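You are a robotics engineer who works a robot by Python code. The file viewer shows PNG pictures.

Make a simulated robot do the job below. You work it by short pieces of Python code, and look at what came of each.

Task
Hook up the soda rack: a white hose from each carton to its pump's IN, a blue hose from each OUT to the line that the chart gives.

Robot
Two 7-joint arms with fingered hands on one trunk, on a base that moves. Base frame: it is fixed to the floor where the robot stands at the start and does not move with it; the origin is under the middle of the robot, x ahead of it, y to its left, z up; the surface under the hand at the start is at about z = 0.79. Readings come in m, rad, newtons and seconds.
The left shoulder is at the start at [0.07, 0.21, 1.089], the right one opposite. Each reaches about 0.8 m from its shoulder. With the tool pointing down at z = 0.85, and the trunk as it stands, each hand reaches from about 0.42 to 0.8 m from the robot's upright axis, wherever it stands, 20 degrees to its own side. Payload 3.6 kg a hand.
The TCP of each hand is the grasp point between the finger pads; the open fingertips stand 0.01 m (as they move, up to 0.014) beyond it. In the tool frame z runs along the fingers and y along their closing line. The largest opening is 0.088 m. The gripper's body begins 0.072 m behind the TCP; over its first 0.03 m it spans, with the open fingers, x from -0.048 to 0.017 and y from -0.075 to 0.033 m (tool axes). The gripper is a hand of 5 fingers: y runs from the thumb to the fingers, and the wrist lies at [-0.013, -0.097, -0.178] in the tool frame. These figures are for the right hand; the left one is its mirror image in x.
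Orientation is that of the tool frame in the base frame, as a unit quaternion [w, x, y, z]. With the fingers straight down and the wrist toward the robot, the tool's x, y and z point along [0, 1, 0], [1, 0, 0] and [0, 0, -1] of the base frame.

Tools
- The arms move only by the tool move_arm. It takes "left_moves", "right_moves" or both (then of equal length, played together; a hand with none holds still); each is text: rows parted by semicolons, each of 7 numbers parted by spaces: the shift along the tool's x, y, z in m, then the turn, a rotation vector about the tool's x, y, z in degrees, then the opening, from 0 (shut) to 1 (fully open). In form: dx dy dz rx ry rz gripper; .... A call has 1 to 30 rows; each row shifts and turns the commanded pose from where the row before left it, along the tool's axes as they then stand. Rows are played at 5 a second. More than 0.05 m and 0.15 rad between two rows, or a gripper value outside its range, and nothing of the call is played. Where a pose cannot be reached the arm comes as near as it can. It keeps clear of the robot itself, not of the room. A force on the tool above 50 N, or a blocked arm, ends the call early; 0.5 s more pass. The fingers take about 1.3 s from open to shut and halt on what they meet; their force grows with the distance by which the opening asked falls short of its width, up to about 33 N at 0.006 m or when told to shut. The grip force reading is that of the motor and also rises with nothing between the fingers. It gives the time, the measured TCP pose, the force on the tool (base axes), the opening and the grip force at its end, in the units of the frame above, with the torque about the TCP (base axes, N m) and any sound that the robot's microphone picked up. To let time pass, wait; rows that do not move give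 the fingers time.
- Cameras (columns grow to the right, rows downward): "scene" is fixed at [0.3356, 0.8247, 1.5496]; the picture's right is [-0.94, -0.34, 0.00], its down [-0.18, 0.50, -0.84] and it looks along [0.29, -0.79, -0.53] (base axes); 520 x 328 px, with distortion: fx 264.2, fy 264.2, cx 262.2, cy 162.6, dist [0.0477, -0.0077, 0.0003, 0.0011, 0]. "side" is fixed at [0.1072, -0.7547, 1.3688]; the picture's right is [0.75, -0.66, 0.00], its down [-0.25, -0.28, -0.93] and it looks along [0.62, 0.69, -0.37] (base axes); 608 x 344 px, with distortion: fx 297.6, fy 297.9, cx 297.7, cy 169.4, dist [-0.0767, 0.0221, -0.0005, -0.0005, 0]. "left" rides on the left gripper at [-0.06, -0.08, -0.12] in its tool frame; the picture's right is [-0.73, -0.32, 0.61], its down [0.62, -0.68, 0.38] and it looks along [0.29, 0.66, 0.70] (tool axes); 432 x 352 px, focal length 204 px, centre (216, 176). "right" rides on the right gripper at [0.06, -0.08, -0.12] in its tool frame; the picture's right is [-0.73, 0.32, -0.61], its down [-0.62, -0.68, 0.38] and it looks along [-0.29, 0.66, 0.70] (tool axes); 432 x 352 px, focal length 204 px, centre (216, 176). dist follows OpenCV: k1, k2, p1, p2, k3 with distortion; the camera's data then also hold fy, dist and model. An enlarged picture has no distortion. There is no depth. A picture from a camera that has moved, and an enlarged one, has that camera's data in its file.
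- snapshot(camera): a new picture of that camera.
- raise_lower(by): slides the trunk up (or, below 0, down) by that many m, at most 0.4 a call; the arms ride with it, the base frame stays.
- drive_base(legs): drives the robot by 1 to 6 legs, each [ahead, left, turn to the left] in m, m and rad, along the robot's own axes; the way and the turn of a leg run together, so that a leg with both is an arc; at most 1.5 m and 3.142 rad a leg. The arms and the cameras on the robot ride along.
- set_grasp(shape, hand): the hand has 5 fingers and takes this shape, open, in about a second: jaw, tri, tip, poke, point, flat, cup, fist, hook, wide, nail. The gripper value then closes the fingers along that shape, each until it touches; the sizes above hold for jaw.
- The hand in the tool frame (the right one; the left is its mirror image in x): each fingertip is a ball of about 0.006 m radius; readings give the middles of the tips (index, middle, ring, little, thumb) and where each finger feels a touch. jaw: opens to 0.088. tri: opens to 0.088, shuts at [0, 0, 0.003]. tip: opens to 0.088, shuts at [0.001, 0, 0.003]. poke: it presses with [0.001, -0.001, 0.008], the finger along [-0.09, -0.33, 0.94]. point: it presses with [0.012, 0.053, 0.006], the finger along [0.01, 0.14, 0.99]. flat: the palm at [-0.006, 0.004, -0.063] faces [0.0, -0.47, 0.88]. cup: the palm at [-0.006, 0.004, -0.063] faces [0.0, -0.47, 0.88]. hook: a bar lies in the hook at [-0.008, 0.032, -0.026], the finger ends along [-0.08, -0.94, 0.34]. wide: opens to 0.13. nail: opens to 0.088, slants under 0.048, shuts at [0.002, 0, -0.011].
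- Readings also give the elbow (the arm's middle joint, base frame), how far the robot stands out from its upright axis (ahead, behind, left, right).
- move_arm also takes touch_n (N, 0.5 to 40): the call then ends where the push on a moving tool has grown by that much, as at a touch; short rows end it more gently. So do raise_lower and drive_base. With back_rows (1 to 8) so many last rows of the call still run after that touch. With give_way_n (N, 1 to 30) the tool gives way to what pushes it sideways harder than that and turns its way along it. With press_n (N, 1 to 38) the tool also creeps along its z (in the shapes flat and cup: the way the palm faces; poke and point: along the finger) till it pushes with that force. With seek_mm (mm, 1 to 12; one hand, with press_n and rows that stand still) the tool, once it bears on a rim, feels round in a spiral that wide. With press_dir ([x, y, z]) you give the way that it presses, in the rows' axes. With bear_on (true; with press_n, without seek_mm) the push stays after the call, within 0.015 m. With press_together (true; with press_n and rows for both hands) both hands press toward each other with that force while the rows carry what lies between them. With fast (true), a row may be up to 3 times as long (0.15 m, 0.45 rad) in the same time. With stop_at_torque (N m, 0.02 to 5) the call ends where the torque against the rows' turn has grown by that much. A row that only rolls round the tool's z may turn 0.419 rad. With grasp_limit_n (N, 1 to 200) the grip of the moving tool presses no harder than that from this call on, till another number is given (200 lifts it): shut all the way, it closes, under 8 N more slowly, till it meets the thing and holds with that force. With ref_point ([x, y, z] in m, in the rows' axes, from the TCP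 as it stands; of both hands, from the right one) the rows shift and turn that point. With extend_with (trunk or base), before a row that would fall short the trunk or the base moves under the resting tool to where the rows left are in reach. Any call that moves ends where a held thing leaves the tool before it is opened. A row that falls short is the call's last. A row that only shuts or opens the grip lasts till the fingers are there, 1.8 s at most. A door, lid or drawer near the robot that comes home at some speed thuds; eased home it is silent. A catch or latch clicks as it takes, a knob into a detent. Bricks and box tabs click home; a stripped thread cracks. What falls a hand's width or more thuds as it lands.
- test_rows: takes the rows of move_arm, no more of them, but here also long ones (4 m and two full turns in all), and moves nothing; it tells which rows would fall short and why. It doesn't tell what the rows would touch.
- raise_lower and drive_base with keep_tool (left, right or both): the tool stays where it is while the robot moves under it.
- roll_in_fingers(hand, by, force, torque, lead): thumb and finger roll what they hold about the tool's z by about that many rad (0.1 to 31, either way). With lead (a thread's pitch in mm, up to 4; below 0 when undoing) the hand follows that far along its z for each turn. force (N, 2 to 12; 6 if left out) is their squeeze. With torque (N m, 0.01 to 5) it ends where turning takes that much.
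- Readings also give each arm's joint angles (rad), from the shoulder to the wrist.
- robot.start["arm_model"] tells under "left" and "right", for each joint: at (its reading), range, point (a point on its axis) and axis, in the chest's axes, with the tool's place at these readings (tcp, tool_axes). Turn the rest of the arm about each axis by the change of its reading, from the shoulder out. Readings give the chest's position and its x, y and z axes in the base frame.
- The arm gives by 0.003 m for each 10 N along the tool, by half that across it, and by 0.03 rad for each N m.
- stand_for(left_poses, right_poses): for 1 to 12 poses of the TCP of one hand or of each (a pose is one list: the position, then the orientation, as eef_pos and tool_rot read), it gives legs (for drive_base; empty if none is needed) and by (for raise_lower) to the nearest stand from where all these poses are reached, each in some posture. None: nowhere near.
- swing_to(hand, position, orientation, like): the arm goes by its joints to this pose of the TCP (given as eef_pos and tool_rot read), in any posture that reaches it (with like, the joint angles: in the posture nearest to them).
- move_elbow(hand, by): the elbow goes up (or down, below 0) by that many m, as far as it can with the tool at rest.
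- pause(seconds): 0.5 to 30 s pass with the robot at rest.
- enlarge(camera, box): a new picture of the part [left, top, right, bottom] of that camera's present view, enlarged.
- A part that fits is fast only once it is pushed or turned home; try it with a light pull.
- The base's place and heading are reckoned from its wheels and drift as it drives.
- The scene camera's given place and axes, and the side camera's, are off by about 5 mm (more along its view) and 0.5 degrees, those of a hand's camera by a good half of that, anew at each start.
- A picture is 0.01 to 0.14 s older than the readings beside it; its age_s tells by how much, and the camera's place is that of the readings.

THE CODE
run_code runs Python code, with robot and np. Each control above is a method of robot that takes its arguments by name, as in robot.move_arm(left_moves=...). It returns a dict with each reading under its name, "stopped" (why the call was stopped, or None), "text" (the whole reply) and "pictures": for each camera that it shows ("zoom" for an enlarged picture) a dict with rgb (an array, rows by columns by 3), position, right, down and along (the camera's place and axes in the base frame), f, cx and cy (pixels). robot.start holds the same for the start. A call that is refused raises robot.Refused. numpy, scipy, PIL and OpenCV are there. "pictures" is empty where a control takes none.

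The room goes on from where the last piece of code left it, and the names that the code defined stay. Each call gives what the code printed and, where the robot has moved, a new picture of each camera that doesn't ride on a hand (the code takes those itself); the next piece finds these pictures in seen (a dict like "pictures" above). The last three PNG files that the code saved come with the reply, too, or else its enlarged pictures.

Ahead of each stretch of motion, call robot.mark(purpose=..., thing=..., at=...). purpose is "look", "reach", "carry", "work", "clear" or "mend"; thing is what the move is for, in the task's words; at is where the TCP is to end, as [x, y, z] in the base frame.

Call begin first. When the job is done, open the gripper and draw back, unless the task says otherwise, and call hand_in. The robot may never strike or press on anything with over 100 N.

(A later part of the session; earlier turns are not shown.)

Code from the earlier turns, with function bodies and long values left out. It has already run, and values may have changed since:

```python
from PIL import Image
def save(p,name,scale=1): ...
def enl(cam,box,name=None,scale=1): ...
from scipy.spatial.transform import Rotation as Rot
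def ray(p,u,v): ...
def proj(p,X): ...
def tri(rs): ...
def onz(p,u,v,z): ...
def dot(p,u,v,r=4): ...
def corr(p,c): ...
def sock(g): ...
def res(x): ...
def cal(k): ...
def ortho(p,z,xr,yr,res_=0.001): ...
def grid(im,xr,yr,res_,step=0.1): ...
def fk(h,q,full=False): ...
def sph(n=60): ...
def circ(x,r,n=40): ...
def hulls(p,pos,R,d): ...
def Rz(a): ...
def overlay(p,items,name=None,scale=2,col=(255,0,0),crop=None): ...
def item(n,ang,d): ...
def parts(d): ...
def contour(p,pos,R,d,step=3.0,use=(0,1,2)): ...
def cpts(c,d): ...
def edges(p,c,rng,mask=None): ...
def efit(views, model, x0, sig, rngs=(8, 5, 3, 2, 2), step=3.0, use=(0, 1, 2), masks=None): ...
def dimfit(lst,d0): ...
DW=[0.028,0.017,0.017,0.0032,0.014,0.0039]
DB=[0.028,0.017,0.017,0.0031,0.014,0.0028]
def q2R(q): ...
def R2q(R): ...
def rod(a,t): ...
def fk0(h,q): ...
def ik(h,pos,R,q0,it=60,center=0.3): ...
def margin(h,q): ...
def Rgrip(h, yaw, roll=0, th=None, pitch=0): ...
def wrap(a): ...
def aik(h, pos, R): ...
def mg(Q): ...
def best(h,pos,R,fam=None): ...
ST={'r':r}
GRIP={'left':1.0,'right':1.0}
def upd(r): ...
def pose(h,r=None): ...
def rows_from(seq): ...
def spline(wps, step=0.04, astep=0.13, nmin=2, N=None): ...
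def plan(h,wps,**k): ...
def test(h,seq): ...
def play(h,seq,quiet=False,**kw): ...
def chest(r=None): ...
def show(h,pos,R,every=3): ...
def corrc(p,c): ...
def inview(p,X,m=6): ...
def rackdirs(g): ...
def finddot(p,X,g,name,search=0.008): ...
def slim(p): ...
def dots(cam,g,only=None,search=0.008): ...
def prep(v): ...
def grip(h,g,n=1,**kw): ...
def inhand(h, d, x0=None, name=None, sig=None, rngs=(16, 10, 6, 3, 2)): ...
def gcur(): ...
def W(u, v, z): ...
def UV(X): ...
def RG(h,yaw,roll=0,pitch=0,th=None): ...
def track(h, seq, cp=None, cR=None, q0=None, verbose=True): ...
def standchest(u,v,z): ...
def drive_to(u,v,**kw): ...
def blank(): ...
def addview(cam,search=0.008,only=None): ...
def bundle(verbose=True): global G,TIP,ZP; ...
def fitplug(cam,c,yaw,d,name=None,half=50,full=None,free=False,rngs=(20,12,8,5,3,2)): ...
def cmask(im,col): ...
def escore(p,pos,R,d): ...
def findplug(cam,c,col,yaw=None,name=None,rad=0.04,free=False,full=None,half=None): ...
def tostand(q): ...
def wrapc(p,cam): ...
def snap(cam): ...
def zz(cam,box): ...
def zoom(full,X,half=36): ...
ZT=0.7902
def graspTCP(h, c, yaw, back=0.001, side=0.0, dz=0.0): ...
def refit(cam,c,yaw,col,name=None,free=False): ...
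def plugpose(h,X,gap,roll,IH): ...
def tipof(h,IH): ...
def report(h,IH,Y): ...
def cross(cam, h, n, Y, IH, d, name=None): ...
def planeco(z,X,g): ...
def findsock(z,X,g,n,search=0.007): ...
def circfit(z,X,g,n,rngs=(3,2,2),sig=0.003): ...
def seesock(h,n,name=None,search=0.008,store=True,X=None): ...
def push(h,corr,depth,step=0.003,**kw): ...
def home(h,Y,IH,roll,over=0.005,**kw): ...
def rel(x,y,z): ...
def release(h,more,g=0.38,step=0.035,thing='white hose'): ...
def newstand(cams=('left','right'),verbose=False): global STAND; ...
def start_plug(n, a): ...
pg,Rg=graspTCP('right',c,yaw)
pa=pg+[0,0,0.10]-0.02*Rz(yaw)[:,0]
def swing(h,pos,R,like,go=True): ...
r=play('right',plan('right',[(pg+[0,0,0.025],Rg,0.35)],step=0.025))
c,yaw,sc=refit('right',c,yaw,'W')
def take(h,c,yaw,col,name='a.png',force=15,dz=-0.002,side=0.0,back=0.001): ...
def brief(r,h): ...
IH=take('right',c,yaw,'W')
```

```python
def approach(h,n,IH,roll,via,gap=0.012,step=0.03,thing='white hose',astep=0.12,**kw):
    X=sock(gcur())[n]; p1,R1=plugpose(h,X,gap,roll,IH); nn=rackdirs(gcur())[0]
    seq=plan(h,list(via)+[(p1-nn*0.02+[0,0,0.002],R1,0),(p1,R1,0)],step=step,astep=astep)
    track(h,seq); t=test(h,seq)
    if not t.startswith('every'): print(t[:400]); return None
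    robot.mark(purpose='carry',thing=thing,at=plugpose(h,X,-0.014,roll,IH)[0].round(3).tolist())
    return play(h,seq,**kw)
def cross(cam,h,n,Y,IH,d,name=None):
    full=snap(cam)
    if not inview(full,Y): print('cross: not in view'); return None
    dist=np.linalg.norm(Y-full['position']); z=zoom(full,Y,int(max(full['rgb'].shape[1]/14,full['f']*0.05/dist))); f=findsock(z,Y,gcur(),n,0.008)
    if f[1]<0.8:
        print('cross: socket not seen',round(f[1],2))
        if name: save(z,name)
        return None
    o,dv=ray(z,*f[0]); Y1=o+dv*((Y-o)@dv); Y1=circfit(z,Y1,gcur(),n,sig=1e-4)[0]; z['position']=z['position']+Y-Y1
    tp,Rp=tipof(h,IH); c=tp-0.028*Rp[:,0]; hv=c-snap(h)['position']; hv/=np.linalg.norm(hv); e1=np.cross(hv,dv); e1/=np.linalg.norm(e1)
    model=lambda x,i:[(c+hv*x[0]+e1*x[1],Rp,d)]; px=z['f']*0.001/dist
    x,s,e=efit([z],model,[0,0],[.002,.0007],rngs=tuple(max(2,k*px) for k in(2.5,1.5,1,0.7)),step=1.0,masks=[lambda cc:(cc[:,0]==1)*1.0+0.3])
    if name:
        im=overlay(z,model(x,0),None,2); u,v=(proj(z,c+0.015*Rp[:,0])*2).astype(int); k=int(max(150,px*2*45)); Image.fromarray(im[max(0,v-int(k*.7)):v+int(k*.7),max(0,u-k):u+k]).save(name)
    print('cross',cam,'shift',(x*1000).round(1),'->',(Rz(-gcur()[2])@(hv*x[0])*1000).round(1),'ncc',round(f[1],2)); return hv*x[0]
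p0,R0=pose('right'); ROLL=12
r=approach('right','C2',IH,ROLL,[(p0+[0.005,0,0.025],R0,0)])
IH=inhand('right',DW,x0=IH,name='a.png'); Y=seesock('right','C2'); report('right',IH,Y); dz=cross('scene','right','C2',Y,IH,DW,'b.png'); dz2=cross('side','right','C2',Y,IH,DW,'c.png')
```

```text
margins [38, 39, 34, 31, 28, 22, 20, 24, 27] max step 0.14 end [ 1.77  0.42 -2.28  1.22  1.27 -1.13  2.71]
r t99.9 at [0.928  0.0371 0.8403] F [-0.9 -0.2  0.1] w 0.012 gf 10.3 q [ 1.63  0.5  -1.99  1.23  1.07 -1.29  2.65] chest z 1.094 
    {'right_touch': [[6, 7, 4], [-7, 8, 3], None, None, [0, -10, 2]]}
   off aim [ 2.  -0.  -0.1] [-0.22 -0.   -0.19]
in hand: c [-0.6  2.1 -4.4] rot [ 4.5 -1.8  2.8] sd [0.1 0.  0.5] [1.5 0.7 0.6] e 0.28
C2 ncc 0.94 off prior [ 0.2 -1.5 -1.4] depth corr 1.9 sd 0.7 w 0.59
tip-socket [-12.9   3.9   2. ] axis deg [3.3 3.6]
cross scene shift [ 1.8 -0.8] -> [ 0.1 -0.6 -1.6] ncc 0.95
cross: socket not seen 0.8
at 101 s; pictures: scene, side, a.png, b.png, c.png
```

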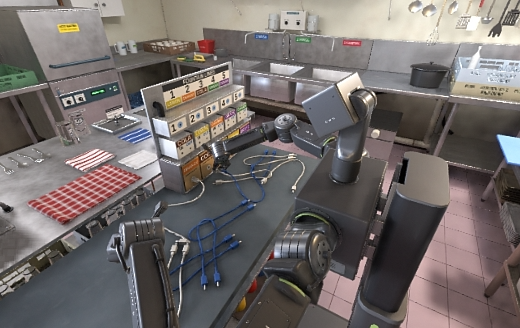

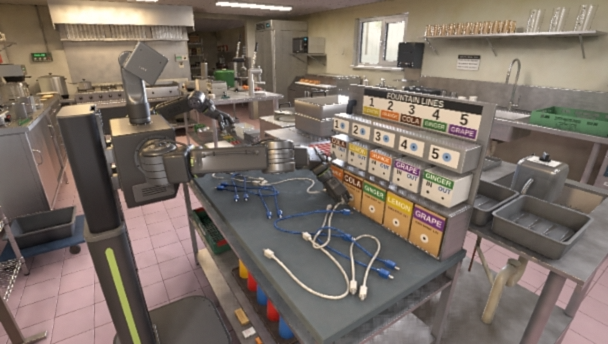

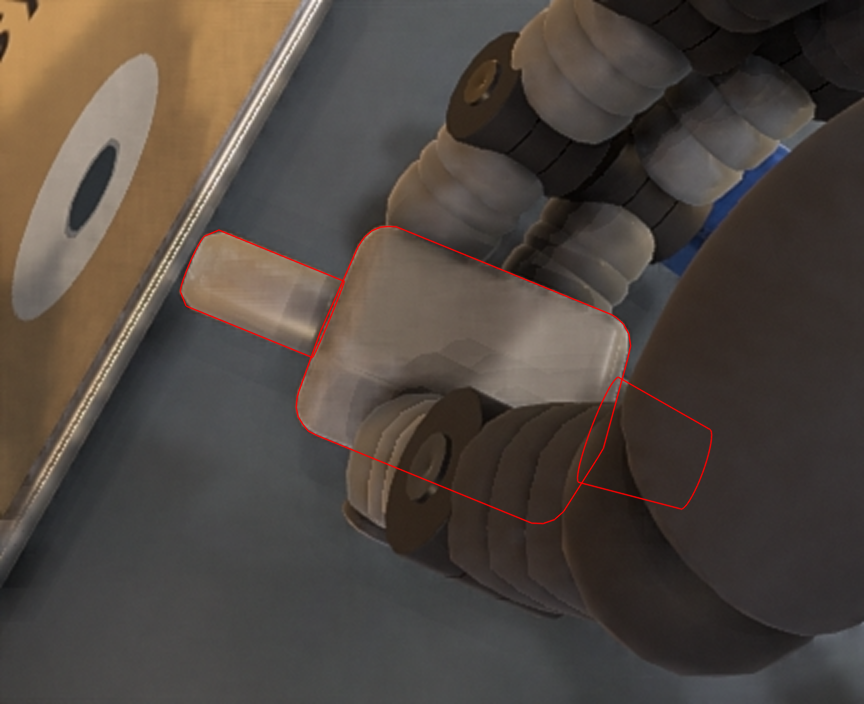

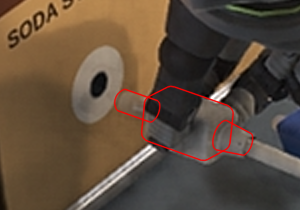

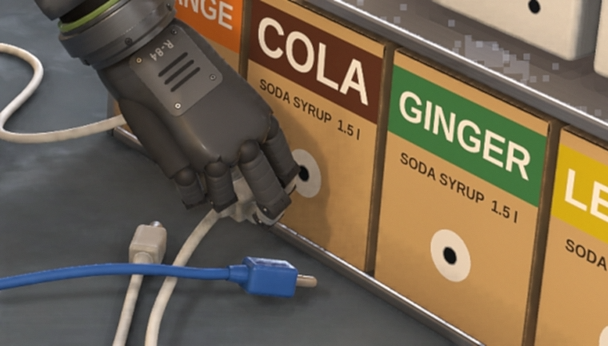

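```python
def insert(h,Y,IH,roll,dz=None,d=None,thing='white hose',f1=5,f2=14,glim=18):
    d=d or DW; p,R=pose(h); n,l=rackdirs(gcur()); A=Rz(-gcur()[2])
    if dz is not None: IH=(IH[0]+R.T@dz,IH[1])
    robot.mark(purpose='work',thing=thing,at=plugpose(h,Y,-0.014,roll,IH)[0].round(3).tolist())
    gap=(Y-tipof(h,IH)[0])@n; gs=[max(0.005,gap*0.65),0.004,0.002,0.0,-0.002,-0.004]
    seq=[(p,R,0)]+[(*plugpose(h,Y,g_,roll,IH),0) for g_ in gs]
    if Rot.from_matrix(R.T@seq[1][1]).magnitude()>0.1: seq=spline(seq[:2],astep=0.08)+seq[2:]
    r=play(h,seq,quiet=True,touch_n=f1,grasp_limit_n=glim); e=report(h,IH,Y); print('  F',(A@np.array(r[h+'_contact_force'])).round(1),(r['stopped'] or '')[:40])
    if r['stopped'] and e[0]<2.5 or e[0]<1.5: print('not in'); return False,IH
    p,R=pose(h); k=int(np.ceil((0.014-e[0]/1000+0.009)/0.003))
    r=play(h,[(p+n*0.003*i,R,0) for i in range(k+1)],quiet=True,touch_n=f2); print('  F',(A@np.array(r[h+'_contact_force'])).round(1),(r['stopped'] or '')[:40],'t',r['time_s'],[s for s in r['text'].split('\n') if 'sound' in s or 'click' in s]); report(h,IH,Y)
    IH=inhand(h,d,x0=IH,name='a.png',sig=[.002,.002,.001,.05,.05,.05],rngs=(14,10,6,3,2)); e=report(h,IH,Y)
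    return e[0]>13,IH
ok,IH=insert('right',Y,IH,ROLL,dz); print(ok); save(zoom(snap('scene'),Y,22),'b.png')
```

```text
tip-socket [2.5 2.1 0.8] axis deg [0.1 0. ]
  F [-3.7  0.7  0. ] 
  F [-5.  -0.1  3.1] stopped in row 7 (right hand): the force t 105.0 []
tip-socket [11.5  0.6  0.5] axis deg [ 0.1 -0.5]
in hand: c [-0.4  2.2 -6. ] rot [ 5.7 -2.3  3.5] sd [0.1 0.  0.5] [2.  0.9 0.8] e 0.32
tip-socket [11.8  1.9  0.9] axis deg [0.6 0.2]
False
at 105 s; pictures: scene, side, a.png, b.png
```

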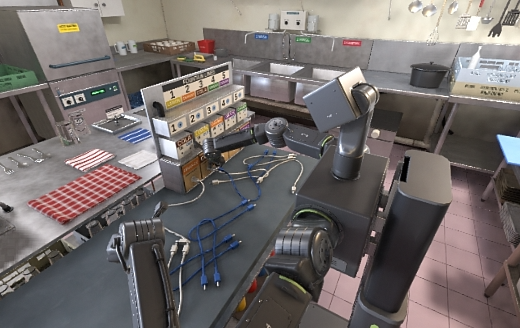

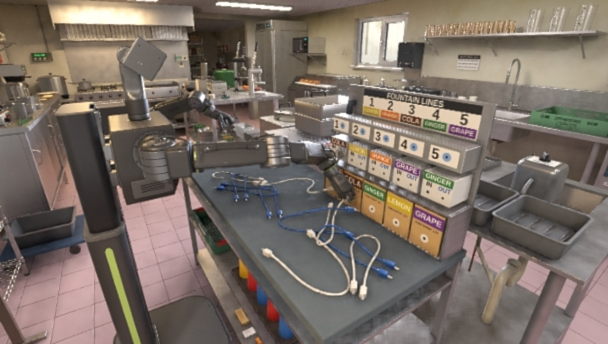

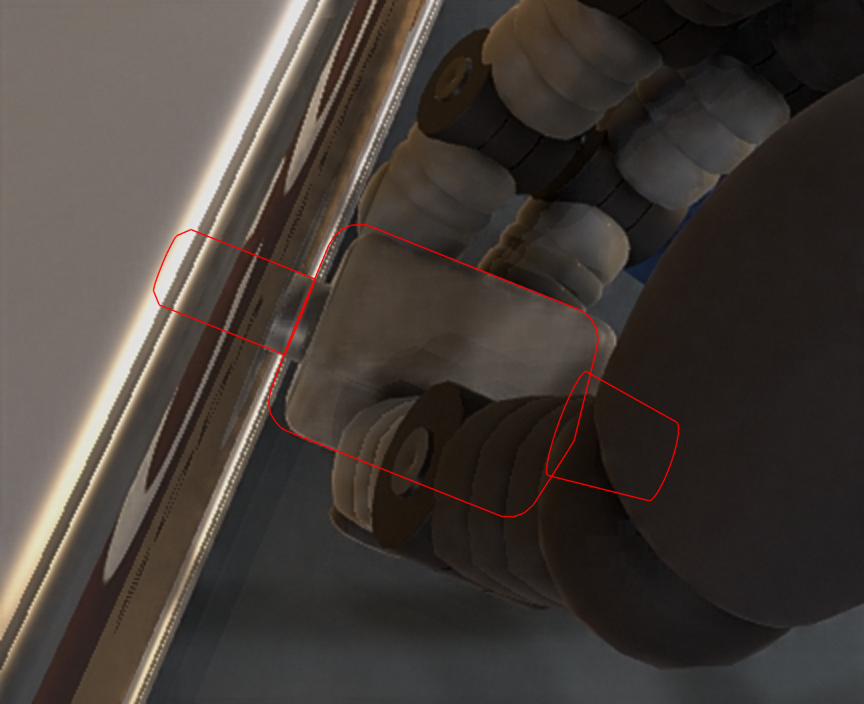

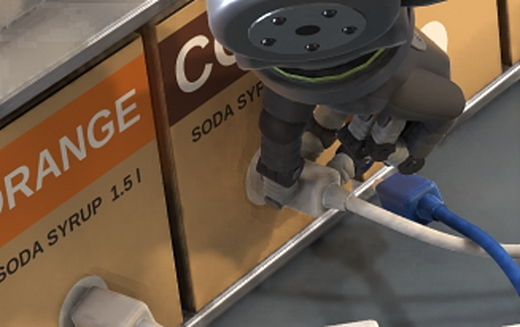

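```python
print(ST['r'].get('right_touch'))
r=push('right',(-0.0008,-0.0005),0.012,step=0.002,touch_n=19,grasp_limit_n=26); print(r.get('right_touch'),r['right_wrist_torque'])
save(zoom(snap('right'),Y,45),'a.png',2); save(zoom(snap('scene'),Y,18),'b.png')
```

```text
[[0.007, 0.0073, 0.003], [-0.0089, 0.0075, 0.003], None, None, [-0.0022, -0.0094, 0.0022]]
moved [ 0.5 -2.5 -0.4] F [-9.3 -2.6  1.6] w 0.009 gf 26.1 t 107.0 stopped in row 6 (right hand): the force on the tool changed by as muc {}
[[0.0115, 0.0054, 0.0036], [-0.0093, 0.0064, 0.0022], None, None, [-0.003, -0.0115, 0.0026]] [0.0, 0.01, -0.15]
at 107 s; pictures: scene, side, a.png, b.png
```

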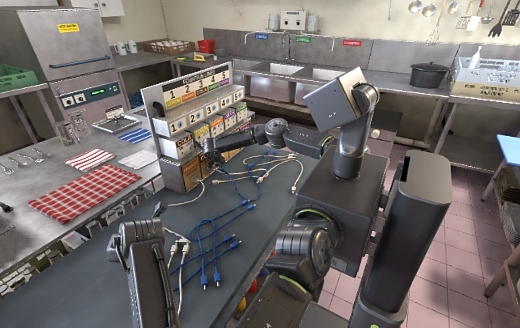

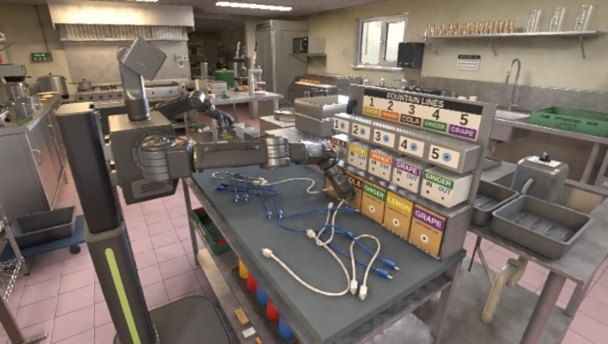

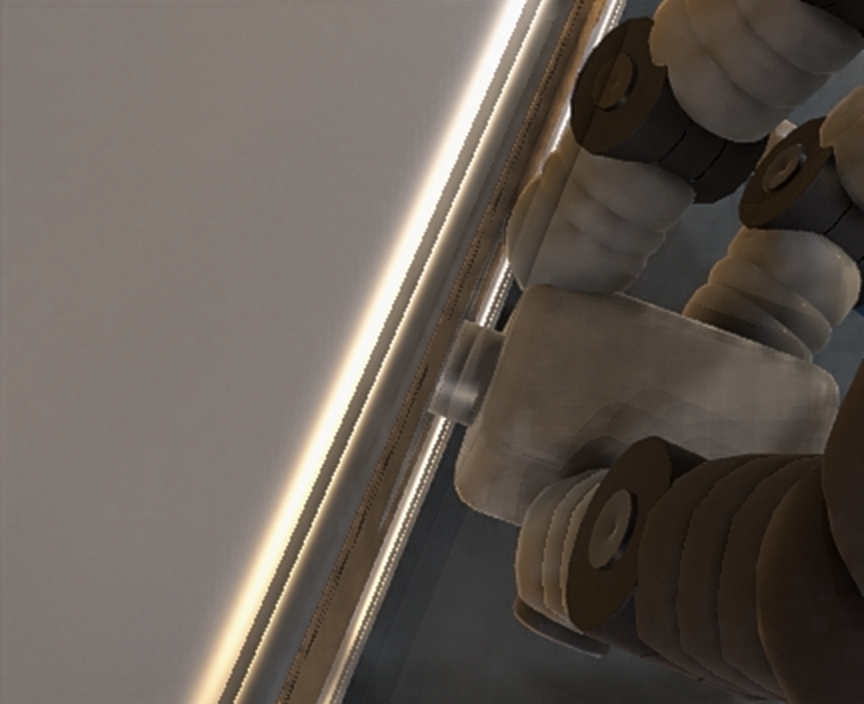

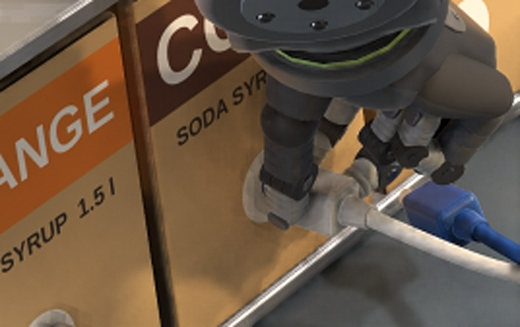

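```python
SK=sock(gcur())
save(zoom(snap('right'),SK['C1'],45),'a.png',2); save(zoom(snap('scene'),SK['C1'],12),'b.png',1.5)
full=snap('left'); print(inview(full,SK['C1']))
def plugfit(n,cam,d,name=None,roll0=0):
    g=gcur(); X=sock(g)[n]; nn,l=rackdirs(g); full=snap(cam); dist=np.linalg.norm(X-full['position']); z=zoom(full,X-nn*0.015,int(max(full['rgb'].shape[1]/14,full['f']*0.04/dist)))
    model=lambda x,i:[(X-nn*(0.014+x[0])+l*x[2]+[0,0,x[3]],Rz(g[2])@rod([1,0,0],x[1]),d)]; px=z['f']*0.001/dist; b=None
    for r0 in (-30,0,30):
        x,s,e=efit([z],model,[0.001,np.radians(roll0+r0),0,0],[.004,.3,.0005,.0005],rngs=tuple(max(2,k*px) for k in(4,2.5,1.5,1,0.7)),step=1.5,use=(0,2)); sc=escore(z,*model(x,0)[0])
        if b is None or sc>b[0]: b=(sc,x)
    x=b[1]
    if name:
        im=overlay(z,model(x,0),None,2); u,v=(proj(z,X-nn*0.014)*2).astype(int); k=int(max(150,px*2*40)); Image.fromarray(im[max(0,v-int(k*.7)):v+int(k*.7),max(0,u-k):u+k]).save(name)
    print(n,cam,'gap mm',round(x[0]*1000,1),'roll',round(np.degrees(x[1])),'side,up',(x[2:]*1000).round(1),'score',round(b[0])); return x[0]
plugfit('C1','scene',DW,'c.png'); plugfit('C1','side',DW)
```

```text
False
C1 scene gap mm 1.1 roll -15 side,up [-0.2  0.2] score 38
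C1 side gap mm 0.2 roll -18 side,up [0.1 0.1] score 38
at 107 s; pictures: a.png, b.png, c.png
```

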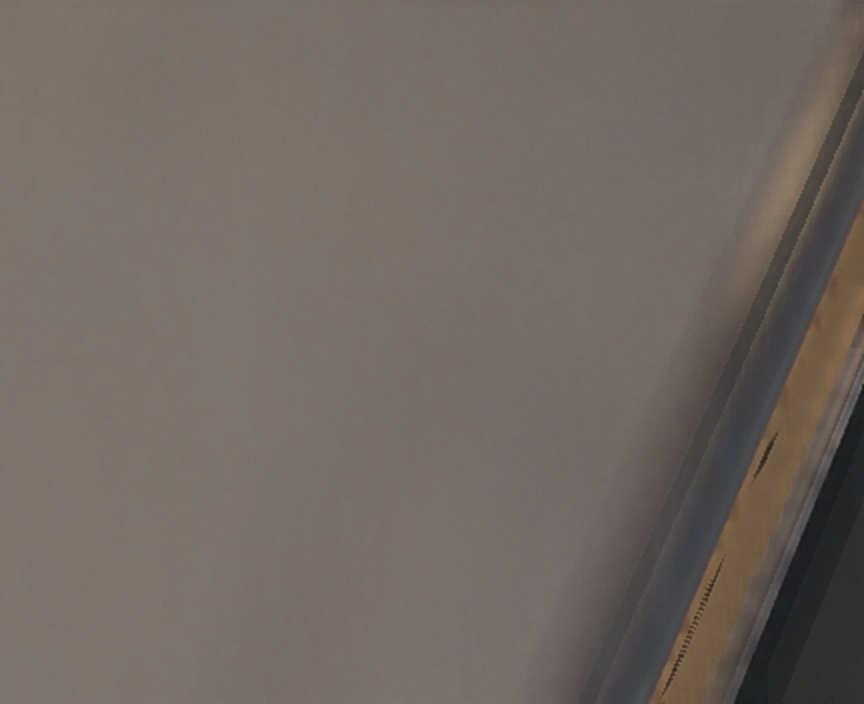

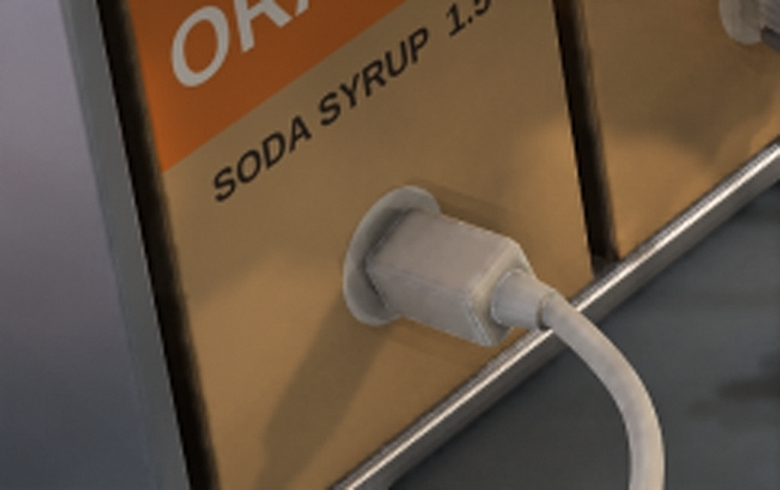

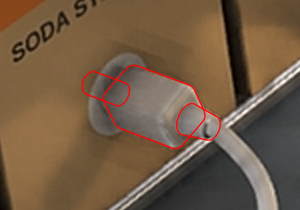

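```python
def idealIH(h,cx=0.0045): R0=Rgrip(h,0).T; return R0@np.array([cx,0,-0.0042]),R0
IH=idealIH('right'); p,R=pose('right'); p1,R1=plugpose('right',Y,-0.0097,17,IH); print((Rz(-gcur()[2])@(p1-p)*1000).round(1),np.degrees(Rot.from_matrix(R1@R.T).as_rotvec()).round(1))
n_=rackdirs(gcur())[0]
robot.mark(purpose='mend',thing='white hose',at=p1.round(3).tolist())
r=play('right',[(p,R,0),(p-n_*0.002,R,0),(p-n_*0.002,R,0.30),((p+p1)/2,Rot.from_matrix([R,R1]).mean().as_matrix(),0.30),(p1,R1,0.30)])
r=grip('right',0.0,grasp_limit_n=22)
save(zoom(snap('right'),Y,45),'a.png',1.5)
```

```text
[-7.6  2.7 -2. ] [ 8.6 -4.5  3.1]
r t109.9 at [0.9472 0.0361 0.838 ] F [0.2 0.4 0.5] w 0.0281 gf 0.1 q [ 1.57  0.48 -1.93  1.07  1.17 -1.17  2.54] chest z 1.107 
   off aim [ 1.7 -0.6 -2. ] [-0.07 -0.71  0.86]
r t111.1 at [0.9472 0.0361 0.838 ] F [0.2 0.6 0.3] w 0.0145 gf 22.3 q [ 1.57  0.48 -1.93  1.07  1.17 -1.17  2.54] chest z 1.107 
    {'right_touch': [[7, 8, 4], [-8, 10, 3], None, None, [0, -8, 1]]}
   tips [0.0065, 0.0124, 0.0024] [-0.0076, 0.0134, 0.0029] [-0.0001, -0.0131, 0.0021]
at 111 s; pictures: scene, side, a.png
```

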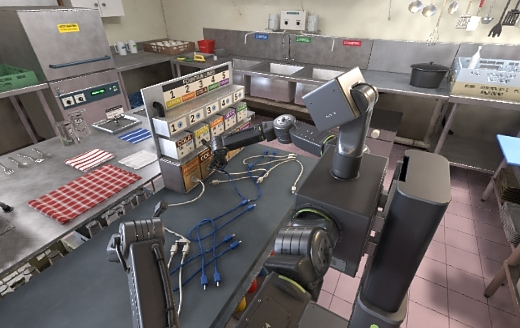

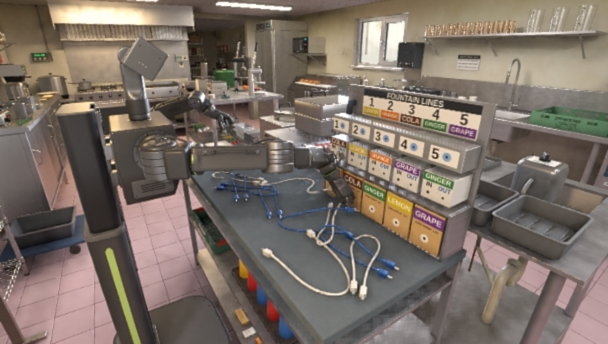

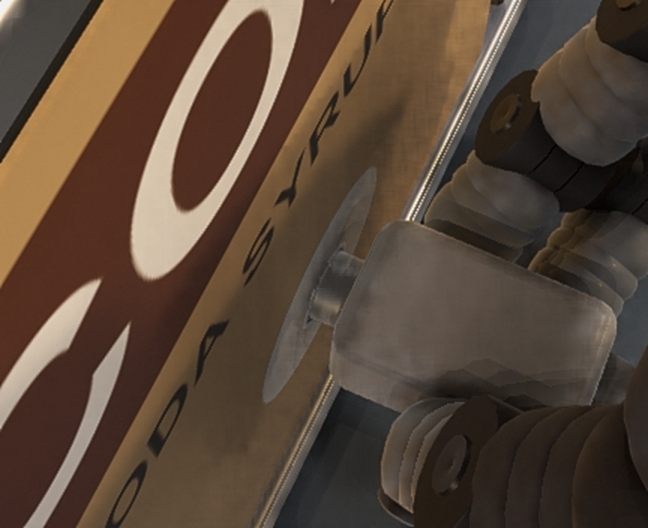

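```python
robot.mark(purpose='work',thing='white hose',at=(pose('right')[0]+n_*0.0043).round(3).tolist())
r=push('right',(0,0),0.014,step=0.002,touch_n=19); print(r.get('right_touch'),r['right_wrist_torque'])
save(zoom(snap('right'),Y,45),'a.png',1.5); plugfit('C2','scene',DW,'b.png',17)
```

```text
moved [5.8 0.3 1.5] F [-7.4  0.   2.6] w 0.0127 gf 22.1 t 113.3 stopped in row 7 (right hand): the force on the tool changed by as muc {}
[[0.0048, 0.0083, 0.0028], [-0.0082, 0.0095, 0.0028], None, None, [-0.0042, -0.0077, 0.0012]] [0.0, 0.02, -0.06]
C2 scene gap mm 4.2 roll 1 side,up [-0.1  0. ] score 28
at 113 s; pictures: scene, side, a.png, b.png
```

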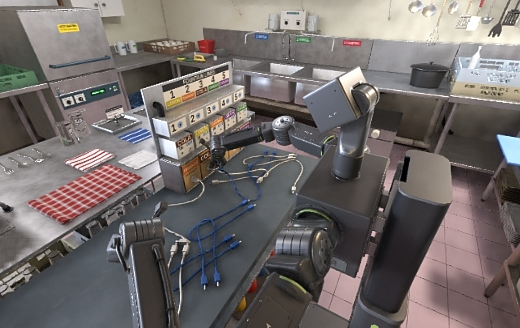

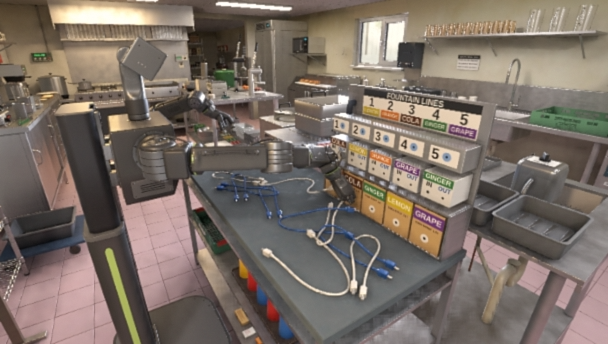

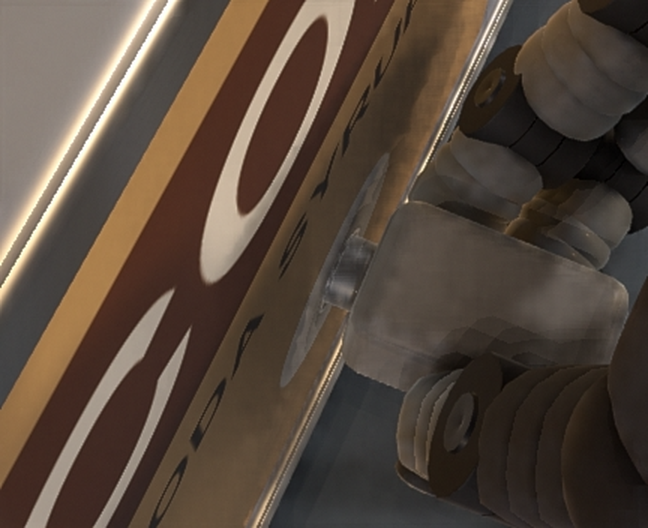

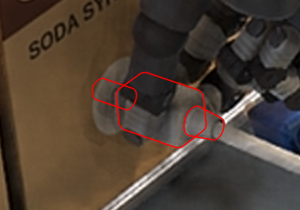

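```python
p,R=pose('right'); Rp=Rz(gcur()[2])@rod([1,0,0],np.radians(17)); IH0=(R.T@(Y-n_*0.0183-p),R.T@Rp)
IH=inhand('right',DW,x0=IH0,name='a.png',sig=[.002,.002,.001,.1,.1,.1],rngs=(10,6,4,3,2)); report('right',IH,Y)
save(zoom(snap('scene'),Y-n_*0.02,12),'b.png',1.5); save(zoom(snap('side'),Y-n_*0.02,14),'c.png',1.3)
```

```text
in hand: c [-3.  -1.6 -4.7] rot [-4.6  3.1 -0.3] sd [0.1 0.  0.8] [1.1 0.8 0.6] e 0.42
tip-socket [ 9.8 -1.  -2.8] axis deg [ 0.9 -2.9]
at 113 s; pictures: a.png, b.png, c.png
```

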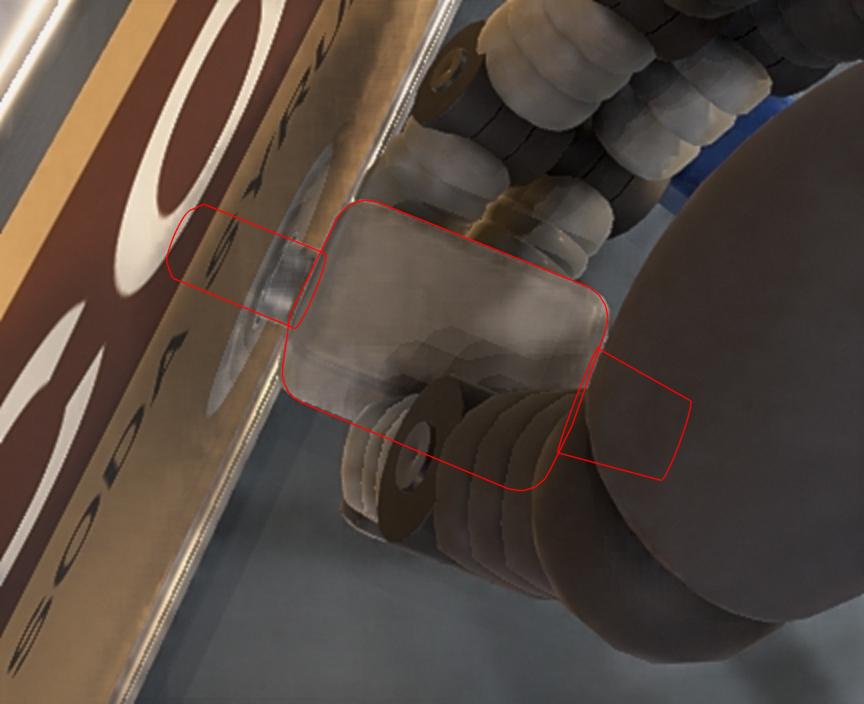

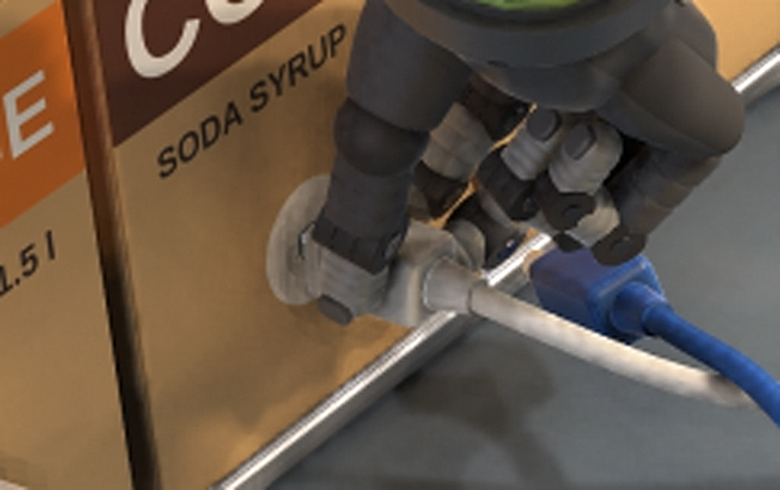

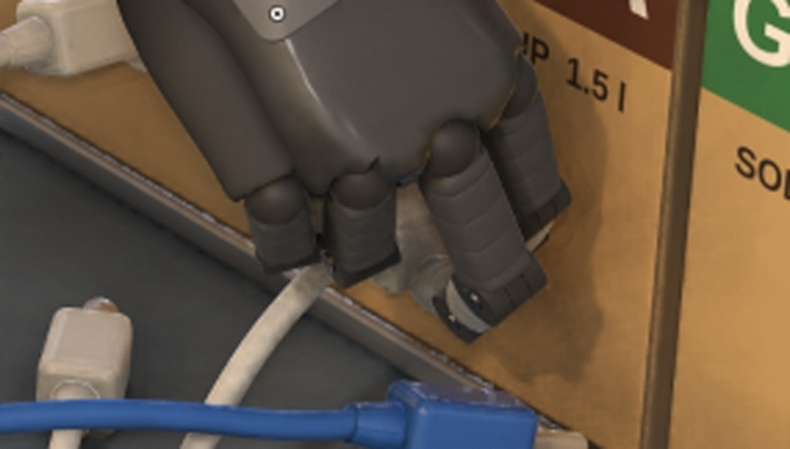

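```python
R0=Rgrip('right',0).T; IH=(R0@np.array([0.0055,0,-0.0025]),R0); p,R=pose('right')
Yc=Y+[0,0,0.0]; p1,R1=plugpose('right',Yc,-0.0097,12,IH); print((Rz(-gcur()[2])@(p1-p)*1000).round(1),np.degrees(Rot.from_matrix(R1@R.T).as_rotvec()).round(1))
robot.mark(purpose='mend',thing='white hose',at=p1.round(3).tolist())
r=play('right',[(p,R,0),(p-n_*0.003,R,0),(p-n_*0.003,R,0.30),((p+p1)/2-n_*0.001,Rot.from_matrix([R,R1]).mean().as_matrix(),0.30),(p1,R1,0.30)])
r=grip('right',0.0,grasp_limit_n=30)
def look_in(h,Y,name=None,roll=12,gap=0.0043):
    p,R=pose(h); n_=rackdirs(gcur())[0]; Rp=Rz(gcur()[2])@rod([1,0,0],np.radians(roll)*(1 if h=='right' else -1))
    I=inhand(h,DW,x0=(R.T@(Y-n_*(0.014+gap)-p),R.T@Rp),name=name,sig=[.002,.002,.001,.1,.07,.07],rngs=(14,10,6,4,3,2)); return I,report(h,I,Y)
IH,e=look_in('right',Y,'a.png')
```

```text
[-8.6  0.7 -1.1] [-4.8  0.9 -0.4]
r t115.7 at [0.9467 0.037  0.8368] F [ 1.3 -0.5 -0.5] w 0.0283 gf 0.1 q [ 1.57  0.45 -1.95  1.06  1.11 -1.23  2.56] chest z 1.108 
   off aim [ 2.3 -0.4 -1.6] [-0.09 -0.62  0.57]
r t117.3 at [0.947  0.0372 0.8367] F [ 0.3 -0.1  0.7] w 0.0124 gf 30.0 q [ 1.57  0.45 -1.95  1.06  1.11 -1.23  2.56] chest z 1.108 
    {'right_touch': [[8, 8, 3], [-9, 9, 2], None, None, [0, -9, 1]]}
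   tips [0.0083, 0.0109, 0.003] [-0.0084, 0.0125, 0.0025] [0.0003, -0.0117, 0.0018]
in hand: c [2.5 0.4 0.2] rot [ 1.4 -1.7  1.8] sd [0.1 0.  0.7] [2.2 1.2 0.8] e 0.38
tip-socket [9.2 1.  2.4] axis deg [2.  2.7]
at 117 s; pictures: scene, side, a.png
```

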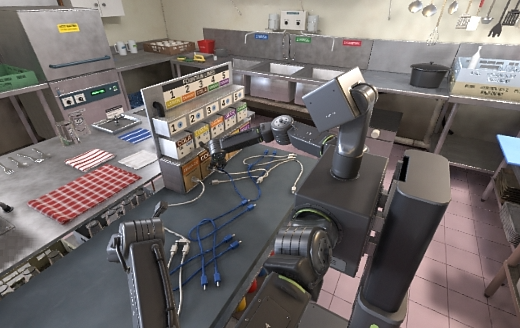

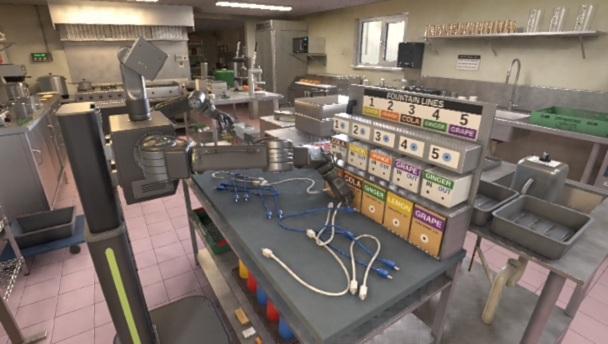

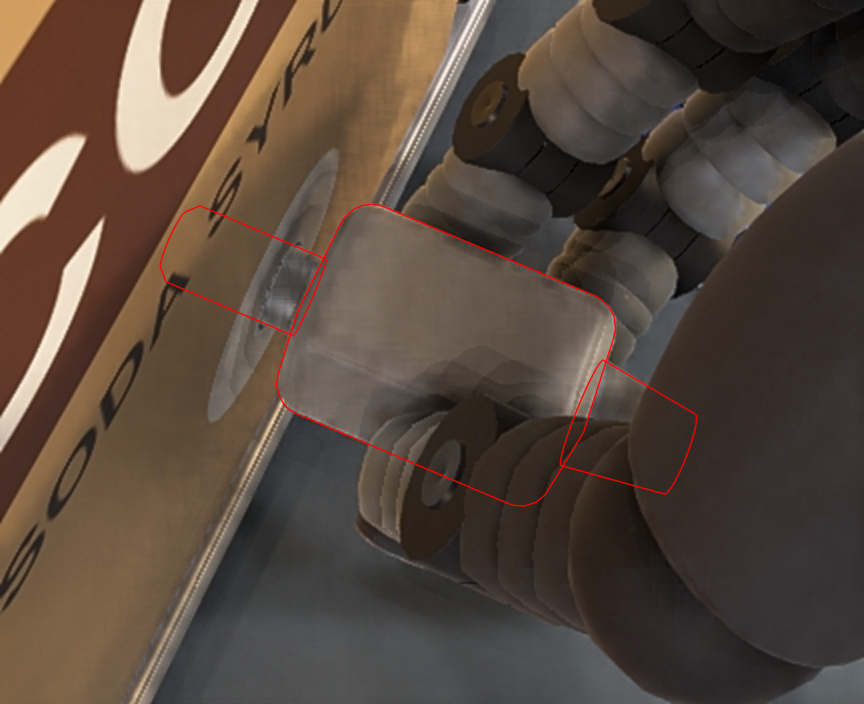

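```python
robot.mark(purpose='work',thing='white hose',at=(pose('right')[0]+n_*0.0048).round(3).tolist())
A=Rz(-gcur()[2]); gap=0.0048
for i in range(5):
    p,R=pose('right'); r=play('right',[(p,R,0),(p+n_*0.003,R,0),(p+n_*0.003,R,0),(p+n_*0.003,R,0)],quiet=True)
    F=A@np.array(r.get('right_mean force',r['right_contact_force'])); print(i,'u',UV(pose('right')[0]).round(4),'F',F.round(1),'T',(A@np.array(r['right_wrist_torque'])).round(2),'gf',r['right_grip_force'],[None if t is None else (np.array(t)*1000).round().tolist() for t in r['right_touch']],[s for s in r['text'].split('\n') if 'sound' in s or 'click' in s])
    IH,e=look_in('right',Y,'a.png',gap=gap); gap=0.014-e[0]/1000
    if e[0]>13 or F[0]<-24: break
```

```text
0 u [0.947  0.037  0.8366] F [-5.   1.  -0.4] T [-0.01  0.02 -0.01] gf 30.0 [[7.0, 8.0, 3.0], [-9.0, 9.0, 2.0], None, None, [-1.0, -9.0, 1.0]] []
in hand: c [3.8 1.3 0.2] rot [ 1.  -2.   3.5] sd [0.1 0.  0.5] [1.6 1.  0.7] e 0.32
tip-socket [10.5  2.2  2.7] axis deg [3.2 3.2]
1 u [0.9478 0.0367 0.8373] F [-12.1   0.3   0.4] T [ 0.01  0.06 -0.04] gf 29.5 [[8.0, 8.0, 4.0], [-9.0, 9.0, 2.0], None, None, [-2.0, -9.0, 1.0]] []
in hand: c [ 2.5  0.5 -2.1] rot [ 5.5  3.2 -0.2] sd [0.1 0.  0.6] [1.7 0.7 0.6] e 0.32
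tip-socket [10.1  0.4 -2. ] axis deg [ 0.8 -2.7]
2 u [0.9509 0.0356 0.8377] F [-17.7  -1.2  -0. ] T [-0.03  0.05 -0.1 ] gf 29.9 [[11.0, 6.0, 2.0], [-9.0, 9.0, 2.0], None, None, [-3.0, -10.0, 1.0]] []
in hand: c [-0.2  1.4 -2.5] rot [-2.8 -0.2  2.8] sd [0.1 0.  0.7] [1.5 0.8 0.6] e 0.27
tip-socket [10.4  1.2  0.1] axis deg [2.8 1. ]
3 u [0.9509 0.0356 0.8365] F [-21.5  -2.1  -0.4] T [ 0.    0.05 -0.2 ] gf 30.0 [[11.0, 6.0, 2.0], [-10.0, 8.0, 2.0], None, None, [-3.0, -10.0, 0.0]] []
in hand: c [ 0.6  1.5 -1.1] rot [-2.7  0.8  2.2] sd [0.1 0.  0.7] [1.4 0.9 0.6] e 0.24
tip-socket [11.2  0.9 -0.3] axis deg [ 2.4 -0.2]
4 u [0.9514 0.0356 0.8367] F [-27.2  -2.8   0.3] T [ 0.02  0.12 -0.24] gf 29.8 [[11.0, 6.0, 4.0], [-10.0, 8.0, 2.0], None, None, [-4.0, -10.0, 1.0]] []
in hand: c [ 0.5  1.5 -1. ] rot [-5.4 -0.2  3. ] sd [0.1 0.  0.6] [1.  0.7 0.5] e 0.26
tip-socket [11.6  1.1  0.4] axis deg [2.8 0.7]
at 123 s; pictures: scene, side, a.png
```

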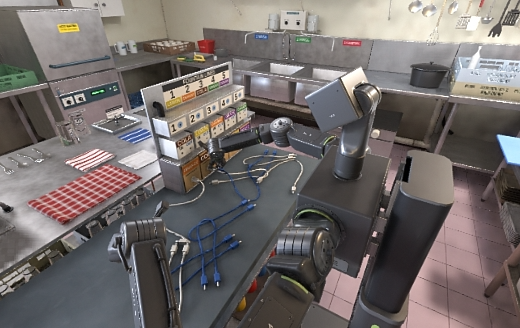

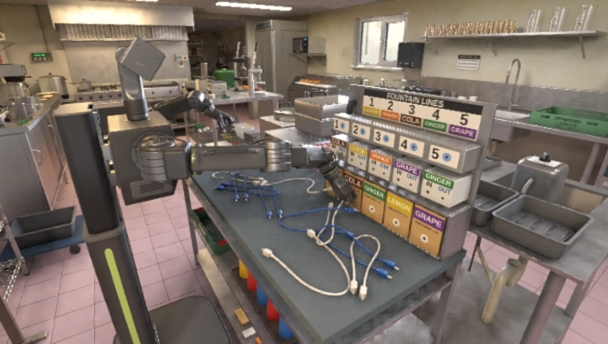

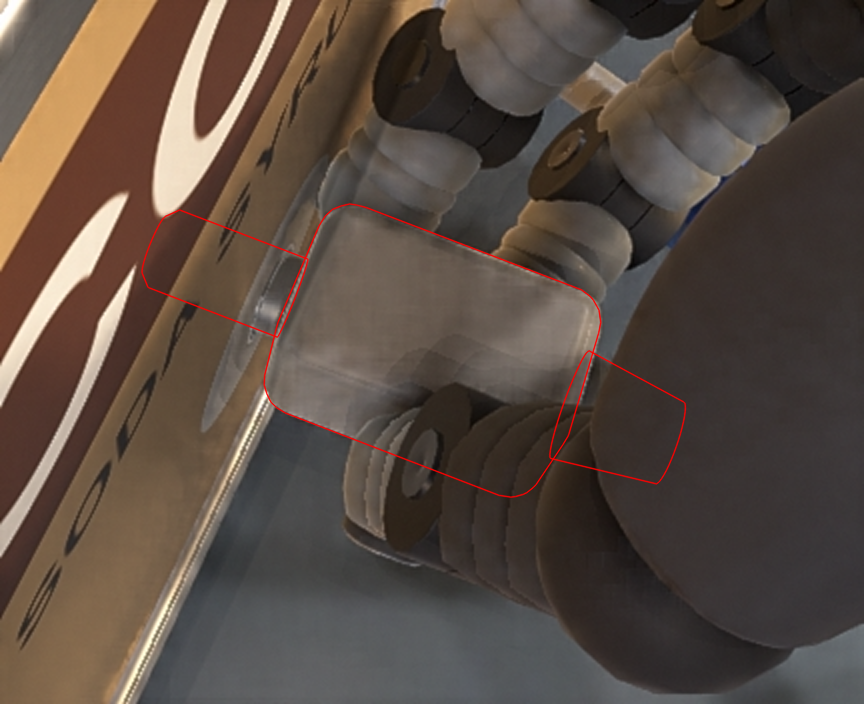

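```python
p,R=pose('right'); robot.mark(purpose='mend',thing='white hose',at=(p-n_*0.006).round(3).tolist())
r=play('right',[(p,R,0),(p-n_*0.005,R,0),(p-n_*0.0106,R,0),(p-n_*0.0106,R,0.30),(p-n_*0.0165,R,0.30)])
Y=seesock('right','C2',X=Y,store=False) if False else Y
IH,e=look_in('right',Y,'a.png',gap=0.003)
```

```text
r t125.0 at [0.9455 0.0379 0.8369] F [-0.6 -0.6  0.6] w 0.0274 gf 0.1 q [ 1.57  0.46 -1.93  1.07  1.1  -1.24  2.57] chest z 1.106 
   off aim [10.8  0.7  0.2] [-0.03 -0.64  0.78]
in hand: c [5.7 0.9 0.9] rot [-6.2 -4.6  3.1] sd [0.1 0.  0.6] [1.1 1.3 0.8] e 0.43
tip-socket [10.7  2.6  4.8] axis deg [3.1 5.7]
at 125 s; pictures: scene, side, a.png
```

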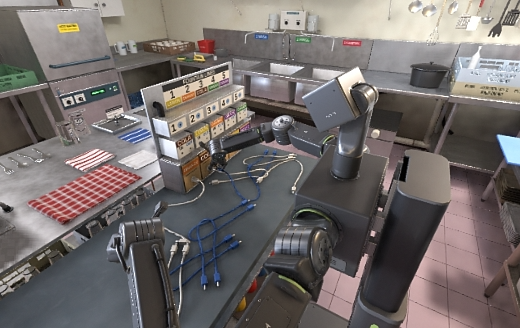

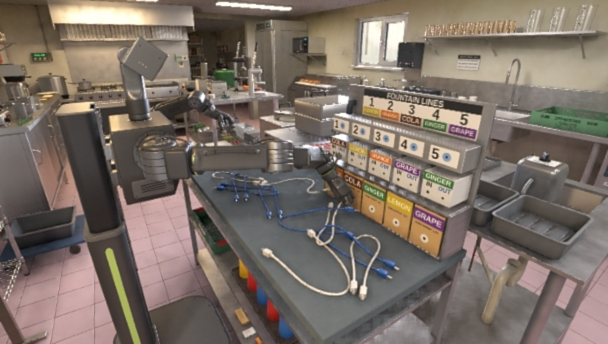

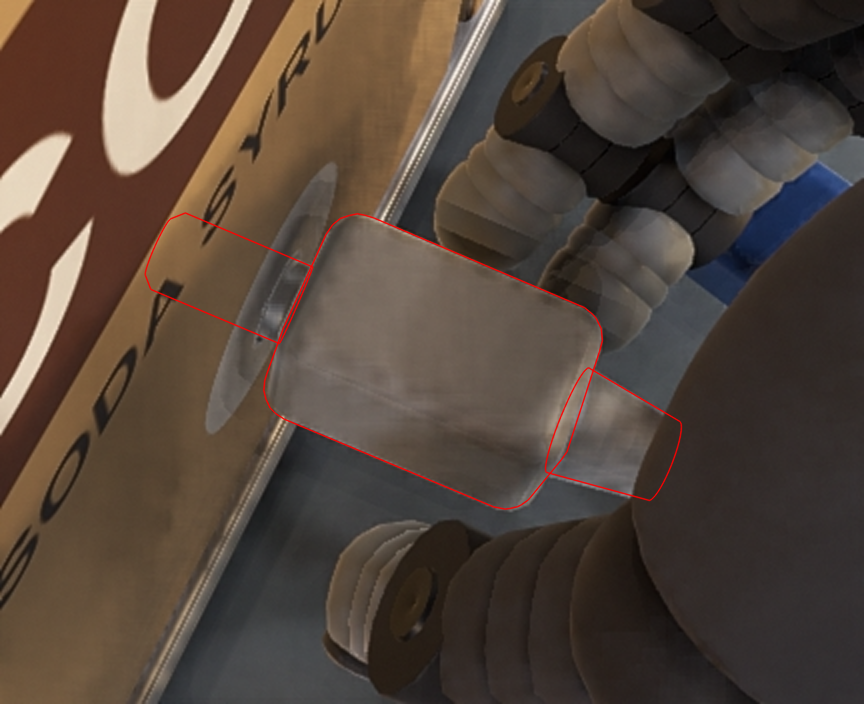

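```python
def twistpush(h,cw,adv,tw,**kw):
    p,R=pose(h); n_=rackdirs(gcur())[0]; A=Rz(-gcur()[2]); seq=[(p,R,0)]
    for a,t in zip(adv,tw):
        T=rod(n_,np.radians(t)*(1 if h=='right' else -1)); seq.append((cw+T@(p-cw)+n_*a*0.001,T@R,0))
    r=play(h,seq,quiet=True,**kw)
    print('moved',(A@(pose(h)[0]-p)*1000).round(1),'F',(A@np.array(r.get(h+'_mean force',r[h+'_contact_force']))).round(1),'T',(A@np.array(r[h+'_wrist_torque'])).round(2),'gf',r[h+'_grip_force'],[None if t is None else (np.array(t)*1000).round().tolist() for t in r.get(h+'_touch',[])],(r['stopped'] or '')[:60],[s for s in r['text'].split('\n') if 'sound' in s or 'click' in s or 'hear' in s]); return r
r=grip('right',0.0,grasp_limit_n=20)
robot.mark(purpose='work',thing='white hose',at=(pose('right')[0]+n_*0.0033).round(3).tolist())
r=twistpush('right',Y,[2,4,5.5,6.5,7.5,8.5,9.5,10,10,10],[0,0,4,8,12,8,4,0,0,0])
IH,e=look_in('right',Y,'a.png',gap=0.001); plugfit('C2','scene',DW,'b.png',8)
```

```text
r t126.7 at [0.9458 0.0378 0.837 ] F [ 1.4 -0.2  0.2] w 0.0122 gf 20.2 q [ 1.57  0.46 -1.93  1.07  1.1  -1.24  2.57] chest z 1.106 
    {'right_touch': [[7, 8, 3], [-8, 10, 3], None, None, [0, -7, 2]]}
   tips [0.0067, 0.0135, 0.0023] [-0.0082, 0.0125, 0.0029] [-0.0002, -0.0105, 0.0021]
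moved [ 5.  -1.4  0.5] F [-14.9  -0.6   0. ] T [ 0.05  0.04 -0.08] gf 20.2 [[5.0, 9.0, 3.0], [-9.0, 9.0, 3.0], None, None, [-2.0, -8.0, 2.0]]  ['heard: snap']
in hand: c [ 2.4  1.4 -0.4] rot [-3.9 -0.4  2.5] sd [0.1 0.  0.6] [1.2 0.9 0.6] e 0.31
tip-socket [12.9  1.5  2.1] axis deg [2.5 1.2]
C2 scene gap mm 3.2 roll -8 side,up [-0.  0.] score 22
at 129 s; pictures: scene, side, a.png, b.png
```

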